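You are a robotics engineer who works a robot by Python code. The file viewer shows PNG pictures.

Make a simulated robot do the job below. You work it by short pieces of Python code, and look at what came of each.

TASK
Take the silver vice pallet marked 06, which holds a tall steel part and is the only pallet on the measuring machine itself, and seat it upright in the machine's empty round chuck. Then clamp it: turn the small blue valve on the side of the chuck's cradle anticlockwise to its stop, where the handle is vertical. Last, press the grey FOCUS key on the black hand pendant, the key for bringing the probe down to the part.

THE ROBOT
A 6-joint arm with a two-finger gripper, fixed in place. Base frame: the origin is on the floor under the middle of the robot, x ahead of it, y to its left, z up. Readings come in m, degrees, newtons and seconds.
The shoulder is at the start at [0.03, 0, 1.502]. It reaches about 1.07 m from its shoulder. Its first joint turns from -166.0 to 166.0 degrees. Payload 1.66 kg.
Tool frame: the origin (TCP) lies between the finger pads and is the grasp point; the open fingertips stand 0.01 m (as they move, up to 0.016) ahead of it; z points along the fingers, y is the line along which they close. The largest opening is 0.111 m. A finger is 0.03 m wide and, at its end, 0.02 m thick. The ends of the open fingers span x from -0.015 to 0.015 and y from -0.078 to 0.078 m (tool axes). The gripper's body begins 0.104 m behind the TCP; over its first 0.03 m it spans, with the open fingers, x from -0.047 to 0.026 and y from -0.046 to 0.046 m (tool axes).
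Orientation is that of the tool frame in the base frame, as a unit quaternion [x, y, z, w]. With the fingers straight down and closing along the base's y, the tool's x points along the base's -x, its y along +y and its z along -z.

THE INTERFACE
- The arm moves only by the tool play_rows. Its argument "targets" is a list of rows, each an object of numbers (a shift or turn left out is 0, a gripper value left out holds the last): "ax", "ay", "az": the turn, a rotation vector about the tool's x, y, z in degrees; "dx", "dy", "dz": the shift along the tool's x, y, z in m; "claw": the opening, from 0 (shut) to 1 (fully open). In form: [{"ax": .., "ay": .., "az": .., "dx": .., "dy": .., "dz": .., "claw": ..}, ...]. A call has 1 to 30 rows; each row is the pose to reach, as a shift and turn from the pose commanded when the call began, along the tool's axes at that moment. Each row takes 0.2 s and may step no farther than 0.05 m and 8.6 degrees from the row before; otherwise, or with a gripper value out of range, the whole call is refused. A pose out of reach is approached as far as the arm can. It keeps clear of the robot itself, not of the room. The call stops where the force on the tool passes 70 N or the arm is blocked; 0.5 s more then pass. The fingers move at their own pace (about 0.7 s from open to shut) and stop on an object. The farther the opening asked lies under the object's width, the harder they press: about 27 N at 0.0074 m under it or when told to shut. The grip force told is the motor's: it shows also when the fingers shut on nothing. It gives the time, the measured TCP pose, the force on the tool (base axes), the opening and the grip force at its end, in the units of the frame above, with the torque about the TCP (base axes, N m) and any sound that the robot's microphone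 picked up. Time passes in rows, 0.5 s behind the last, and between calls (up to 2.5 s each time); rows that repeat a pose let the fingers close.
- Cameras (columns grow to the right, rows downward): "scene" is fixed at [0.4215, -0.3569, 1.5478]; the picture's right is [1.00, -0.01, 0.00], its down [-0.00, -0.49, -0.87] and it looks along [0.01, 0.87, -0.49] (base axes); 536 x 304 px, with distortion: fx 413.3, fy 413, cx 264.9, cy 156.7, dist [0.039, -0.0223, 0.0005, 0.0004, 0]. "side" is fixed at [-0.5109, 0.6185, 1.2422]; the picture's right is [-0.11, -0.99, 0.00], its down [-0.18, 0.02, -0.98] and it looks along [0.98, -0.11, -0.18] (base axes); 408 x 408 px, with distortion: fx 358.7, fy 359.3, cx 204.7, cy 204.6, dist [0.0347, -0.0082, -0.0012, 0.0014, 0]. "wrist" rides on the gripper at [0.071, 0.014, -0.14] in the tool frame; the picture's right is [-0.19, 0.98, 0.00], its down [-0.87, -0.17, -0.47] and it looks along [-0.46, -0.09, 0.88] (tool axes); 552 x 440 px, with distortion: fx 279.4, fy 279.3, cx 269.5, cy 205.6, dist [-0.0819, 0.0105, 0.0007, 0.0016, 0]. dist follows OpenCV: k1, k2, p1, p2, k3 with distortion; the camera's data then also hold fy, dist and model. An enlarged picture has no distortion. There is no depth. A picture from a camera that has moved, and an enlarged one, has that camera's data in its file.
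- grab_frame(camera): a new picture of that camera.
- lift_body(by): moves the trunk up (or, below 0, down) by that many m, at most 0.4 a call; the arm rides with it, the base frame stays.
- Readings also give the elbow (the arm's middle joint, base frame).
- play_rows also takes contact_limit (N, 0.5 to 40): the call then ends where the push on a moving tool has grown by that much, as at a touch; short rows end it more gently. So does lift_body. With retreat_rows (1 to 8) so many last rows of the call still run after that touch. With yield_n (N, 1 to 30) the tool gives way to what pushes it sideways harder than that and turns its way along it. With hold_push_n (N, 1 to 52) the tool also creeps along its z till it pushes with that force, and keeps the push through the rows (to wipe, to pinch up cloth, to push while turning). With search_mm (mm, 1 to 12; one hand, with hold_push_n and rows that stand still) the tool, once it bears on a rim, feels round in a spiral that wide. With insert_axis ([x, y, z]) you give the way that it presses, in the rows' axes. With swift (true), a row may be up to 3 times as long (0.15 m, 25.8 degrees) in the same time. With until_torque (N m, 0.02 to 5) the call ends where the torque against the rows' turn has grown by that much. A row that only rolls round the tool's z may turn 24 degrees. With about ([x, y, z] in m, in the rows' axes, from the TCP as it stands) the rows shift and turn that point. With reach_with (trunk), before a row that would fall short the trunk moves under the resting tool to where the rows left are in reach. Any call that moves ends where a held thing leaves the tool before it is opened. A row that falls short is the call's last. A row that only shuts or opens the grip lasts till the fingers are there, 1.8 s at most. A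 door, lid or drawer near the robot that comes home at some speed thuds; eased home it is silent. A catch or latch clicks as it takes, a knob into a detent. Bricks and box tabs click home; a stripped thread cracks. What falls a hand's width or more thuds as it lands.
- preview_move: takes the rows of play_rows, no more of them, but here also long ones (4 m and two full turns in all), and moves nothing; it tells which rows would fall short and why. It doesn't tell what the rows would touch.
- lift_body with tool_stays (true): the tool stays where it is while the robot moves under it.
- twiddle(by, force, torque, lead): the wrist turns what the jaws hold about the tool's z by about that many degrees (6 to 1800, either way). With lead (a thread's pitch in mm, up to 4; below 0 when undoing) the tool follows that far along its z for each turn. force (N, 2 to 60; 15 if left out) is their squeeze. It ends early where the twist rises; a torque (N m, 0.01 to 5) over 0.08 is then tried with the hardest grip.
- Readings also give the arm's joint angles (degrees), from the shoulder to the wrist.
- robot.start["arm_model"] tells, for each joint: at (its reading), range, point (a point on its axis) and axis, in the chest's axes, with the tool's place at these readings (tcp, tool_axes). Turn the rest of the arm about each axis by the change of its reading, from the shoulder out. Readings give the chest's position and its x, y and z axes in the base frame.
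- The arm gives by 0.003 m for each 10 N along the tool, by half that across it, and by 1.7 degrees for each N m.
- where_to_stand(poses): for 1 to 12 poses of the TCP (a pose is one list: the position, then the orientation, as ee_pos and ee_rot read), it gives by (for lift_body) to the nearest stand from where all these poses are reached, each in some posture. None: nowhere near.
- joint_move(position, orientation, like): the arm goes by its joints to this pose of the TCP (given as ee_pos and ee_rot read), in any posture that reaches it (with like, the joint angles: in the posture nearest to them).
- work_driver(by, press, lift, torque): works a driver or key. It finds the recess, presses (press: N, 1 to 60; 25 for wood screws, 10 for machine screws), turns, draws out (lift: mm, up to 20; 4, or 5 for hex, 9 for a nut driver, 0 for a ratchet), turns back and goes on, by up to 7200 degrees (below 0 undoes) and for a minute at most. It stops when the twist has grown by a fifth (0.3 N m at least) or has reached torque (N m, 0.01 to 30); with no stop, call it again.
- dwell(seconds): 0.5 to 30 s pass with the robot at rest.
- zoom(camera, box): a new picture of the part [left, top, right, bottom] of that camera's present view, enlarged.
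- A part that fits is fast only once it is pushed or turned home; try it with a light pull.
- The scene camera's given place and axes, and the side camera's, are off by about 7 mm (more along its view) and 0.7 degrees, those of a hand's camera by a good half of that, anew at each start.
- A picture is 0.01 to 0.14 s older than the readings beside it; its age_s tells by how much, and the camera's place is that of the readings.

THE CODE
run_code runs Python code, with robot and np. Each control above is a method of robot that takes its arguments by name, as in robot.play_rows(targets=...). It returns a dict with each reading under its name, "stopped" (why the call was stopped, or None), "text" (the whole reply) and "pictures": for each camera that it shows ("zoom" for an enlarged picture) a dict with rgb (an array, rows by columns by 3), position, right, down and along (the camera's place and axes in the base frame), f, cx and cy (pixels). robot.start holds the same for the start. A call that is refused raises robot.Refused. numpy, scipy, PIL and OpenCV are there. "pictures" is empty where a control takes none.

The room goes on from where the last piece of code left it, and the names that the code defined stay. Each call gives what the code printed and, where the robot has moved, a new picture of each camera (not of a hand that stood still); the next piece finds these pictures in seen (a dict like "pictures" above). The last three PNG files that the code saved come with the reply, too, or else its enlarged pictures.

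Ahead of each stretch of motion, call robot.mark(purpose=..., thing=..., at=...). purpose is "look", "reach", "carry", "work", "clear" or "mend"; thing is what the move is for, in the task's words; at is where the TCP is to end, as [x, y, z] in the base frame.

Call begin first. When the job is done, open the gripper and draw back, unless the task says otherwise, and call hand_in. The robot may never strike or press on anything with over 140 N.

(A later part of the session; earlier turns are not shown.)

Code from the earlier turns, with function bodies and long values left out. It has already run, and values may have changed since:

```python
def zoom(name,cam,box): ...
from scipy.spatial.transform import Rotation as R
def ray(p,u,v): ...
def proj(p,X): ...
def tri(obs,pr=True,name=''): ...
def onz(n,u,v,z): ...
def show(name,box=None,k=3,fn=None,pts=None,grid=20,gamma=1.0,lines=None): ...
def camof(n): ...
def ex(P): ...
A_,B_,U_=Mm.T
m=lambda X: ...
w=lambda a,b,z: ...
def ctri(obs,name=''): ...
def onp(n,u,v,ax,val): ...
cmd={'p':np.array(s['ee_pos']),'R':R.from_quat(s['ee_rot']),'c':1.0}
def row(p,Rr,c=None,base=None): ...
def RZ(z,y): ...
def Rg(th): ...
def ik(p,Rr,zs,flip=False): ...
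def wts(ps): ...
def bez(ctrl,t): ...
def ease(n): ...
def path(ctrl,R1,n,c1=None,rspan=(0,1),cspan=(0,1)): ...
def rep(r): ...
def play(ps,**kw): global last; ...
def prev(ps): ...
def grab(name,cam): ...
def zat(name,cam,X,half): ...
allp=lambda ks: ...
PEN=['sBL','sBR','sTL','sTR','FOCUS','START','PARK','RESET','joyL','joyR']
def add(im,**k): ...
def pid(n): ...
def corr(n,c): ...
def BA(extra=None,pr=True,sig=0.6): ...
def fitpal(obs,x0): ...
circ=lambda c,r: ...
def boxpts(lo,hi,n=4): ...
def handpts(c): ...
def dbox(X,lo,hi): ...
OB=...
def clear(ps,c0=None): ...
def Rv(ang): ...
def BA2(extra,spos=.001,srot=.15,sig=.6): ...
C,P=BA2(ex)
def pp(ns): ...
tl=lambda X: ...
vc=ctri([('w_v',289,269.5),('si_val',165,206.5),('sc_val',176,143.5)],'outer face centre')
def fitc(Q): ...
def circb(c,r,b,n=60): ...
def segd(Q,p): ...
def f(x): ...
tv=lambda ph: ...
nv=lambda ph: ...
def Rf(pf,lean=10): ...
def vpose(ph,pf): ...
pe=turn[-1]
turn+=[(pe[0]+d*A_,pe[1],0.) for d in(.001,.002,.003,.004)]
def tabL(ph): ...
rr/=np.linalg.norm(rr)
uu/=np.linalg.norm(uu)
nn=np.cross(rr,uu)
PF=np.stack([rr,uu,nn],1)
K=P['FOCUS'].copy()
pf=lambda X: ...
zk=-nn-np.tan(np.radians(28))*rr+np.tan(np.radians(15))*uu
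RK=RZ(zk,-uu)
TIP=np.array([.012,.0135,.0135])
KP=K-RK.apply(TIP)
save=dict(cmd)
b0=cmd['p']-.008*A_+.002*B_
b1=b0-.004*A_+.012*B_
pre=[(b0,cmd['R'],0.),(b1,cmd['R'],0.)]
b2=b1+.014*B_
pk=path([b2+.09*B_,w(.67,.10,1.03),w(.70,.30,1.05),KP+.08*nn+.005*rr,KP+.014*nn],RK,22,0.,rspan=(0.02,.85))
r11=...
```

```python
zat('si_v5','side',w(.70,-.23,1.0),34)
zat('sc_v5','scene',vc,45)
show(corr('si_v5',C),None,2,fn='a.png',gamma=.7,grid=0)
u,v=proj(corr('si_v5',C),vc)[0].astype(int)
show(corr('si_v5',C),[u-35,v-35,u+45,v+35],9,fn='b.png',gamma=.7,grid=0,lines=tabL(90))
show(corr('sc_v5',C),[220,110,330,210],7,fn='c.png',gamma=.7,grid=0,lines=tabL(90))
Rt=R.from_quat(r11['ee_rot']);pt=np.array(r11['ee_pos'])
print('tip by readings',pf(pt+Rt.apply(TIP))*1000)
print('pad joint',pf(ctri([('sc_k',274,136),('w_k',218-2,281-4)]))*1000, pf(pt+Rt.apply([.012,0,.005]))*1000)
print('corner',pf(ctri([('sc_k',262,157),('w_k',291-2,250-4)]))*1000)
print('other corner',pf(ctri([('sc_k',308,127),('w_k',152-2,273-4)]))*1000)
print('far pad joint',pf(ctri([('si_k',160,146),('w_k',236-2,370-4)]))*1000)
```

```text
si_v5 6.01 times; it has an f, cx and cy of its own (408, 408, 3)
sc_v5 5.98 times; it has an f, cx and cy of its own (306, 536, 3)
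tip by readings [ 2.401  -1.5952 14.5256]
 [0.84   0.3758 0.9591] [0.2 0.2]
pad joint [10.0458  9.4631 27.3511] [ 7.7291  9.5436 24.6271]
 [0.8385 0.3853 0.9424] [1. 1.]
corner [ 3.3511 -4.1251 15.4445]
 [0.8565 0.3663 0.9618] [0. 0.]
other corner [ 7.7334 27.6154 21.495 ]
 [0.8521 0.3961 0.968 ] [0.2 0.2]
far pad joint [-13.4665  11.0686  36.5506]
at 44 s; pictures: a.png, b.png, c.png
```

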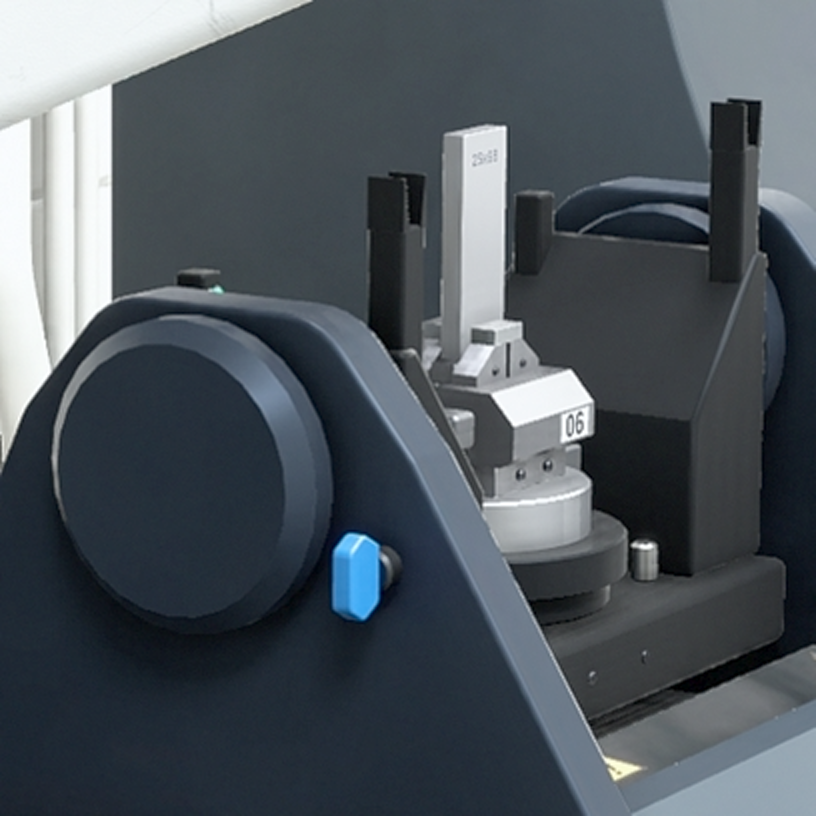

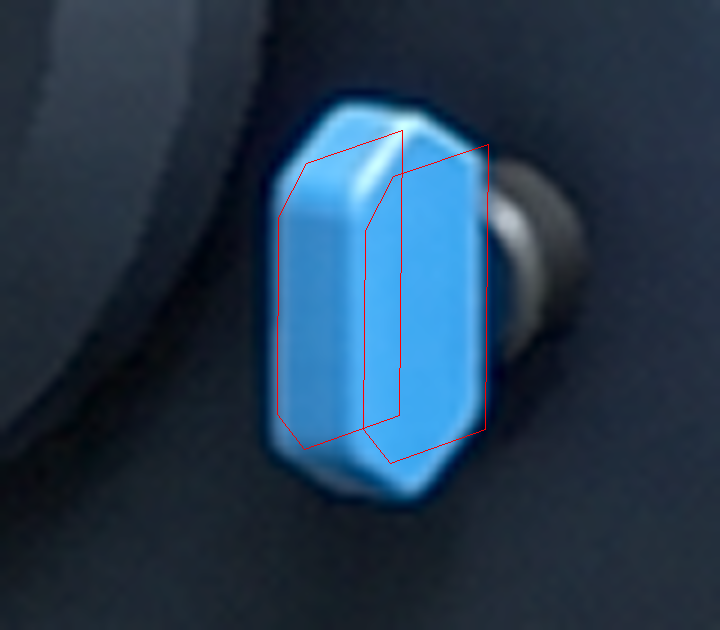

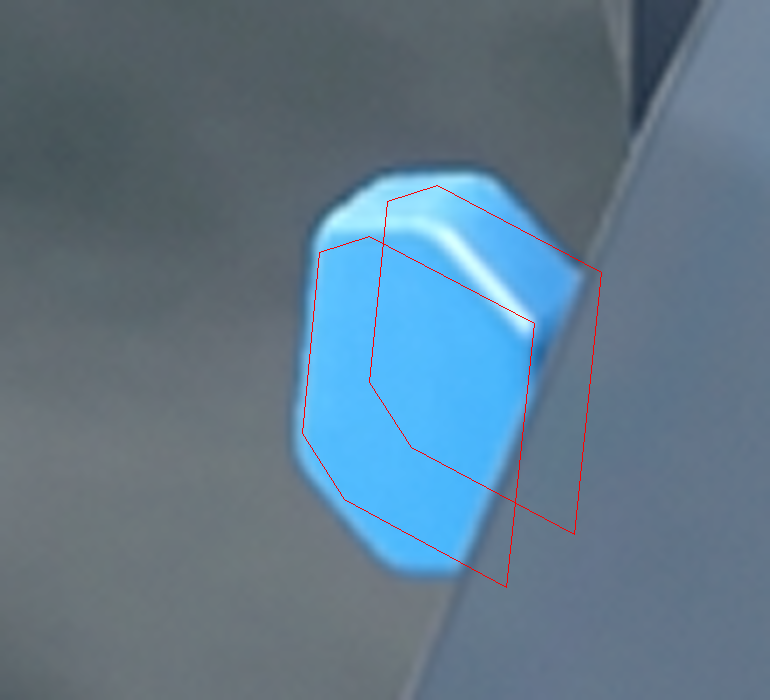

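```python
p0=cmd['p'].copy();lat=-.003*rr+.0025*uu
ps=[(p0+lat*f-d*nn,RK,0.) for f,d in [(.5,.003),(1,.007),(1,.0105),(1,.013),(1,.015),(1,.0165),(1,.018),(1,.019),(1,.020),(1,.021),(1,.022),(1,.023)]]
robot.mark(purpose='work',thing='grey FOCUS key on the hand pendant',at=(p0+lat-.018*nn).tolist())
r12=play(ps,contact_limit=8)
print(pf(np.array(r12['ee_pos'])+R.from_quat(r12['ee_rot']).apply(TIP))*1000)
zat('w_k2','wrist',K+.02*uu+.01*rr,130)
zat('si_k2','side',K+.012*nn,34)
zat('sc_k2','scene',K+.012*nn,45)
show(corr('w_k2',C),None,1.5,fn='a.png',gamma=.7,grid=0)
show(corr('si_k2',C),None,2,fn='b.png',gamma=.7,grid=0)
show(corr('sc_k2',C),[130,30,410,280],3.5,fn='c.png',gamma=.7,pts=[K])
```

```text
stopped: stopped in row 12: the force on the tool changed by as much as was asked; the commanded pose now lies on the row's line, as far along as the tool got | m [0.8553 0.3833 0.9479] | F(m) [-1.2021 -0.3536  3.7   ] | M(m) [-0.0283  0.0707  0.    ] | w 0.0 18.8 | q [-76.9, 67.3, 0.0, 112.6, -29.9, 50.8, -13.6] [-0.0008, -0.001, 1.1029]
["joints allow a turn about the tool's z of: [180.0, -150.0]", 'heard: click', "stopped in row 12: the force on the tool changed by as much as was asked; the commanded pose now lies on the row's line, as far along as the tool got"]
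[-2.0699  1.4961 -6.0203]
w_k2 2.03 times; it has an f, cx and cy of its own (443, 552, 3)
si_k2 6.03 times; it has an f, cx and cy of its own (408, 408, 3)
sc_k2 5.96 times; it has an f, cx and cy of its own (306, 536, 3)
at 50 s; pictures: scene, wrist, side, a.png, b.png, c.png
```

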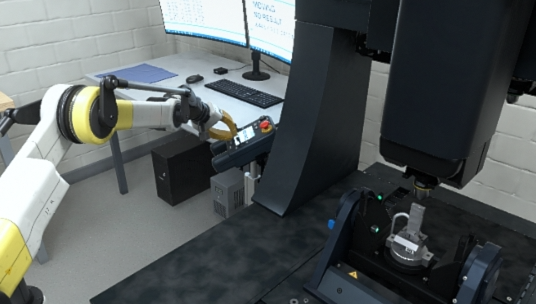

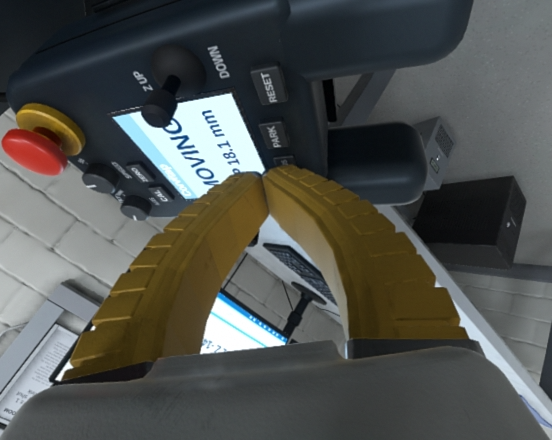

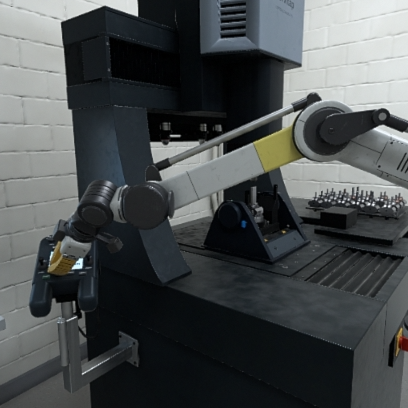

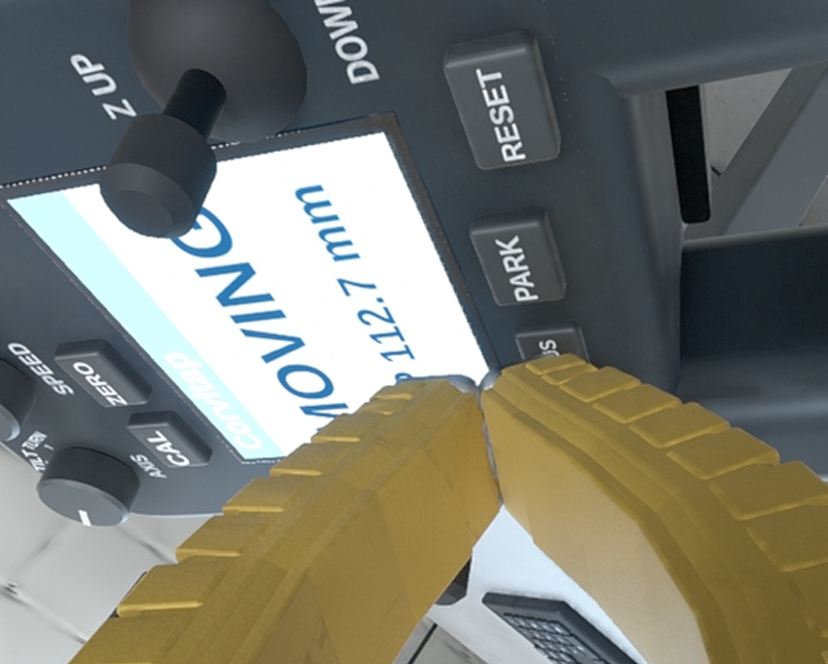

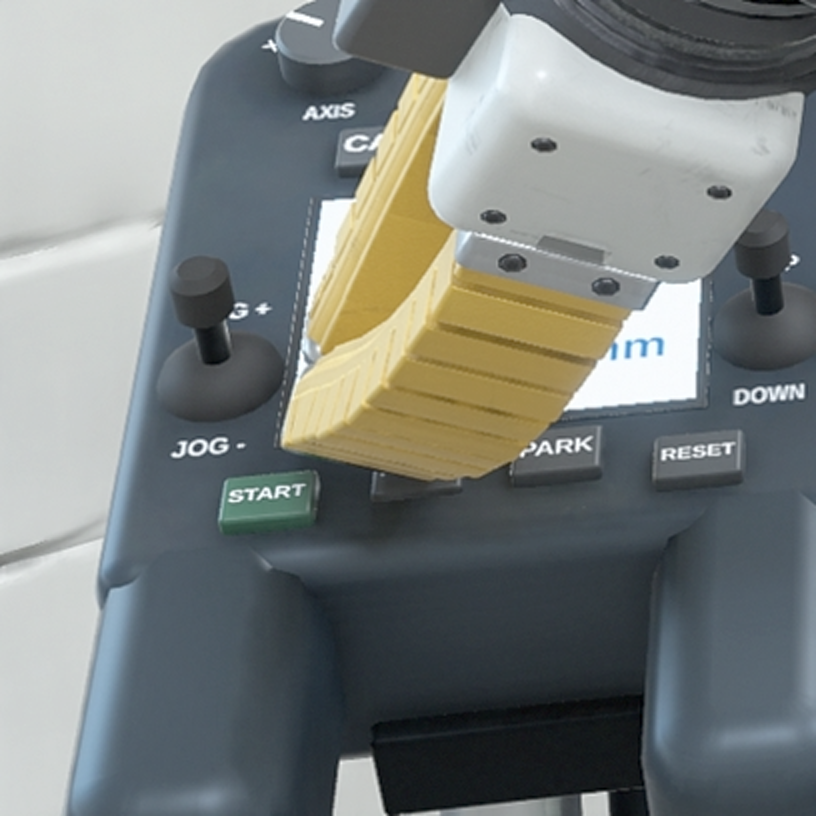

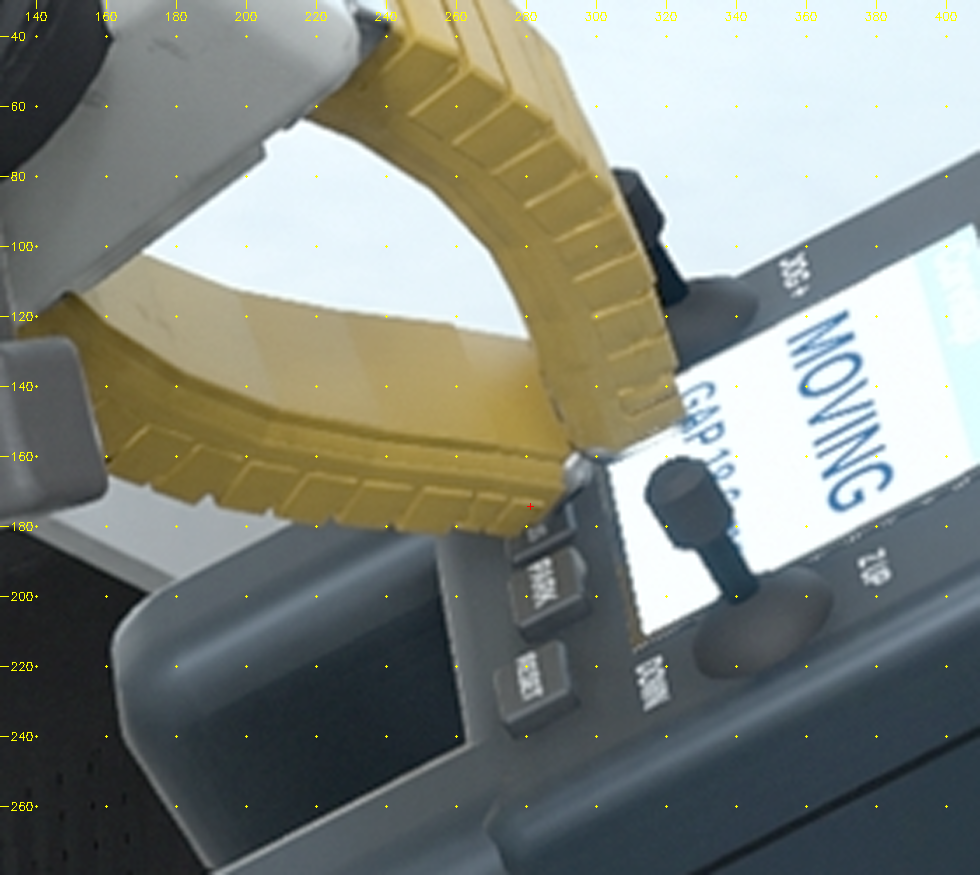

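```python
zk_=RK.as_matrix()[:,2]
END=cmd['p']+.10*nn-.05*zk_
robot.mark(purpose='clear',thing='hand pendant',at=END.tolist())
ps=path([cmd['p']+.06*nn,END],RK,9,1.0,cspan=(.45,1))
if prev(ps).startswith('every'):
    r13=play(ps)
    zat('si_e1','side',P['sBL']*.5+P['sTR']*.5,45)
    zat('si_e2','side',w(.71,-.25,1.03),42)
    zat('sc_e3','scene',w(.71,-.26,1.02),100)
```

```text
every row is in reach
stopped: None | m [0.7822 0.4086 1.07  ] | F(m) [0.     0.2828 0.9   ] | M(m) [ 0.0071  0.0071 -0.02  ] | w 0.1106 0.0 | q [-81.5, 50.3, 0.0, 107.9, -32.9, 52.8, -8.4] [0.0, 0.0005, 1.104]
["joints allow a turn about the tool's z of: [180.0, -160.0]"]
  err mm [-0.9729 -0.8188 -1.208 ] deg [ 0.3484 -0.2029 -0.1086]
si_e1 4.56 times; it has an f, cx and cy of its own (408, 408, 3)
si_e2 4.87 times; it has an f, cx and cy of its own (408, 408, 3)
sc_e3 2.71 times; it has an f, cx and cy of its own (306, 536, 3)
at 53 s; pictures: scene, wrist, side, 194_zoom.png, 196_zoom.png, 198_zoom.png
```

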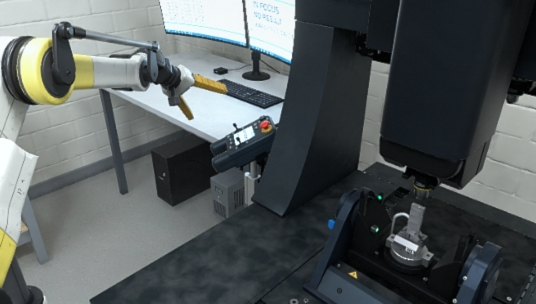

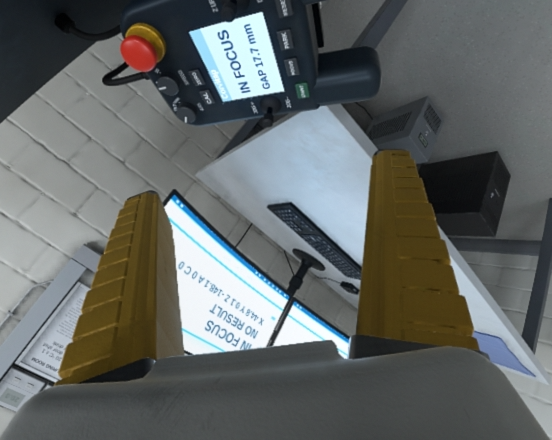

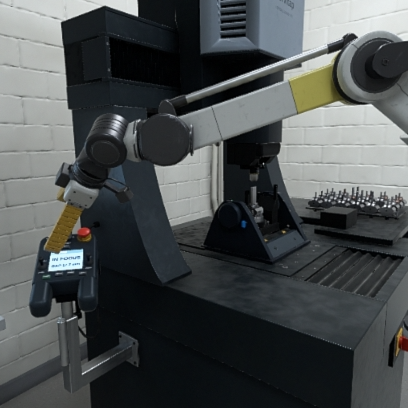

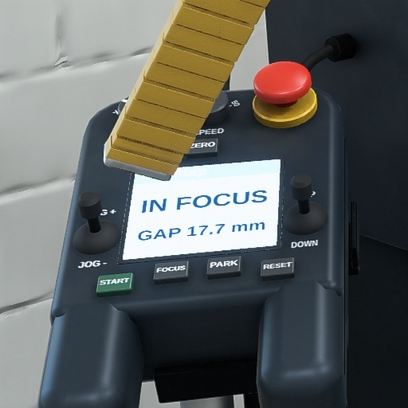

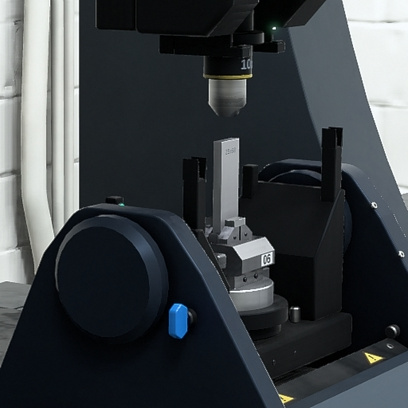

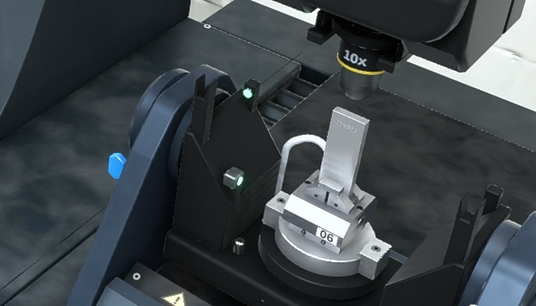

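Request:
hand_in()

```text
Handed in.
```

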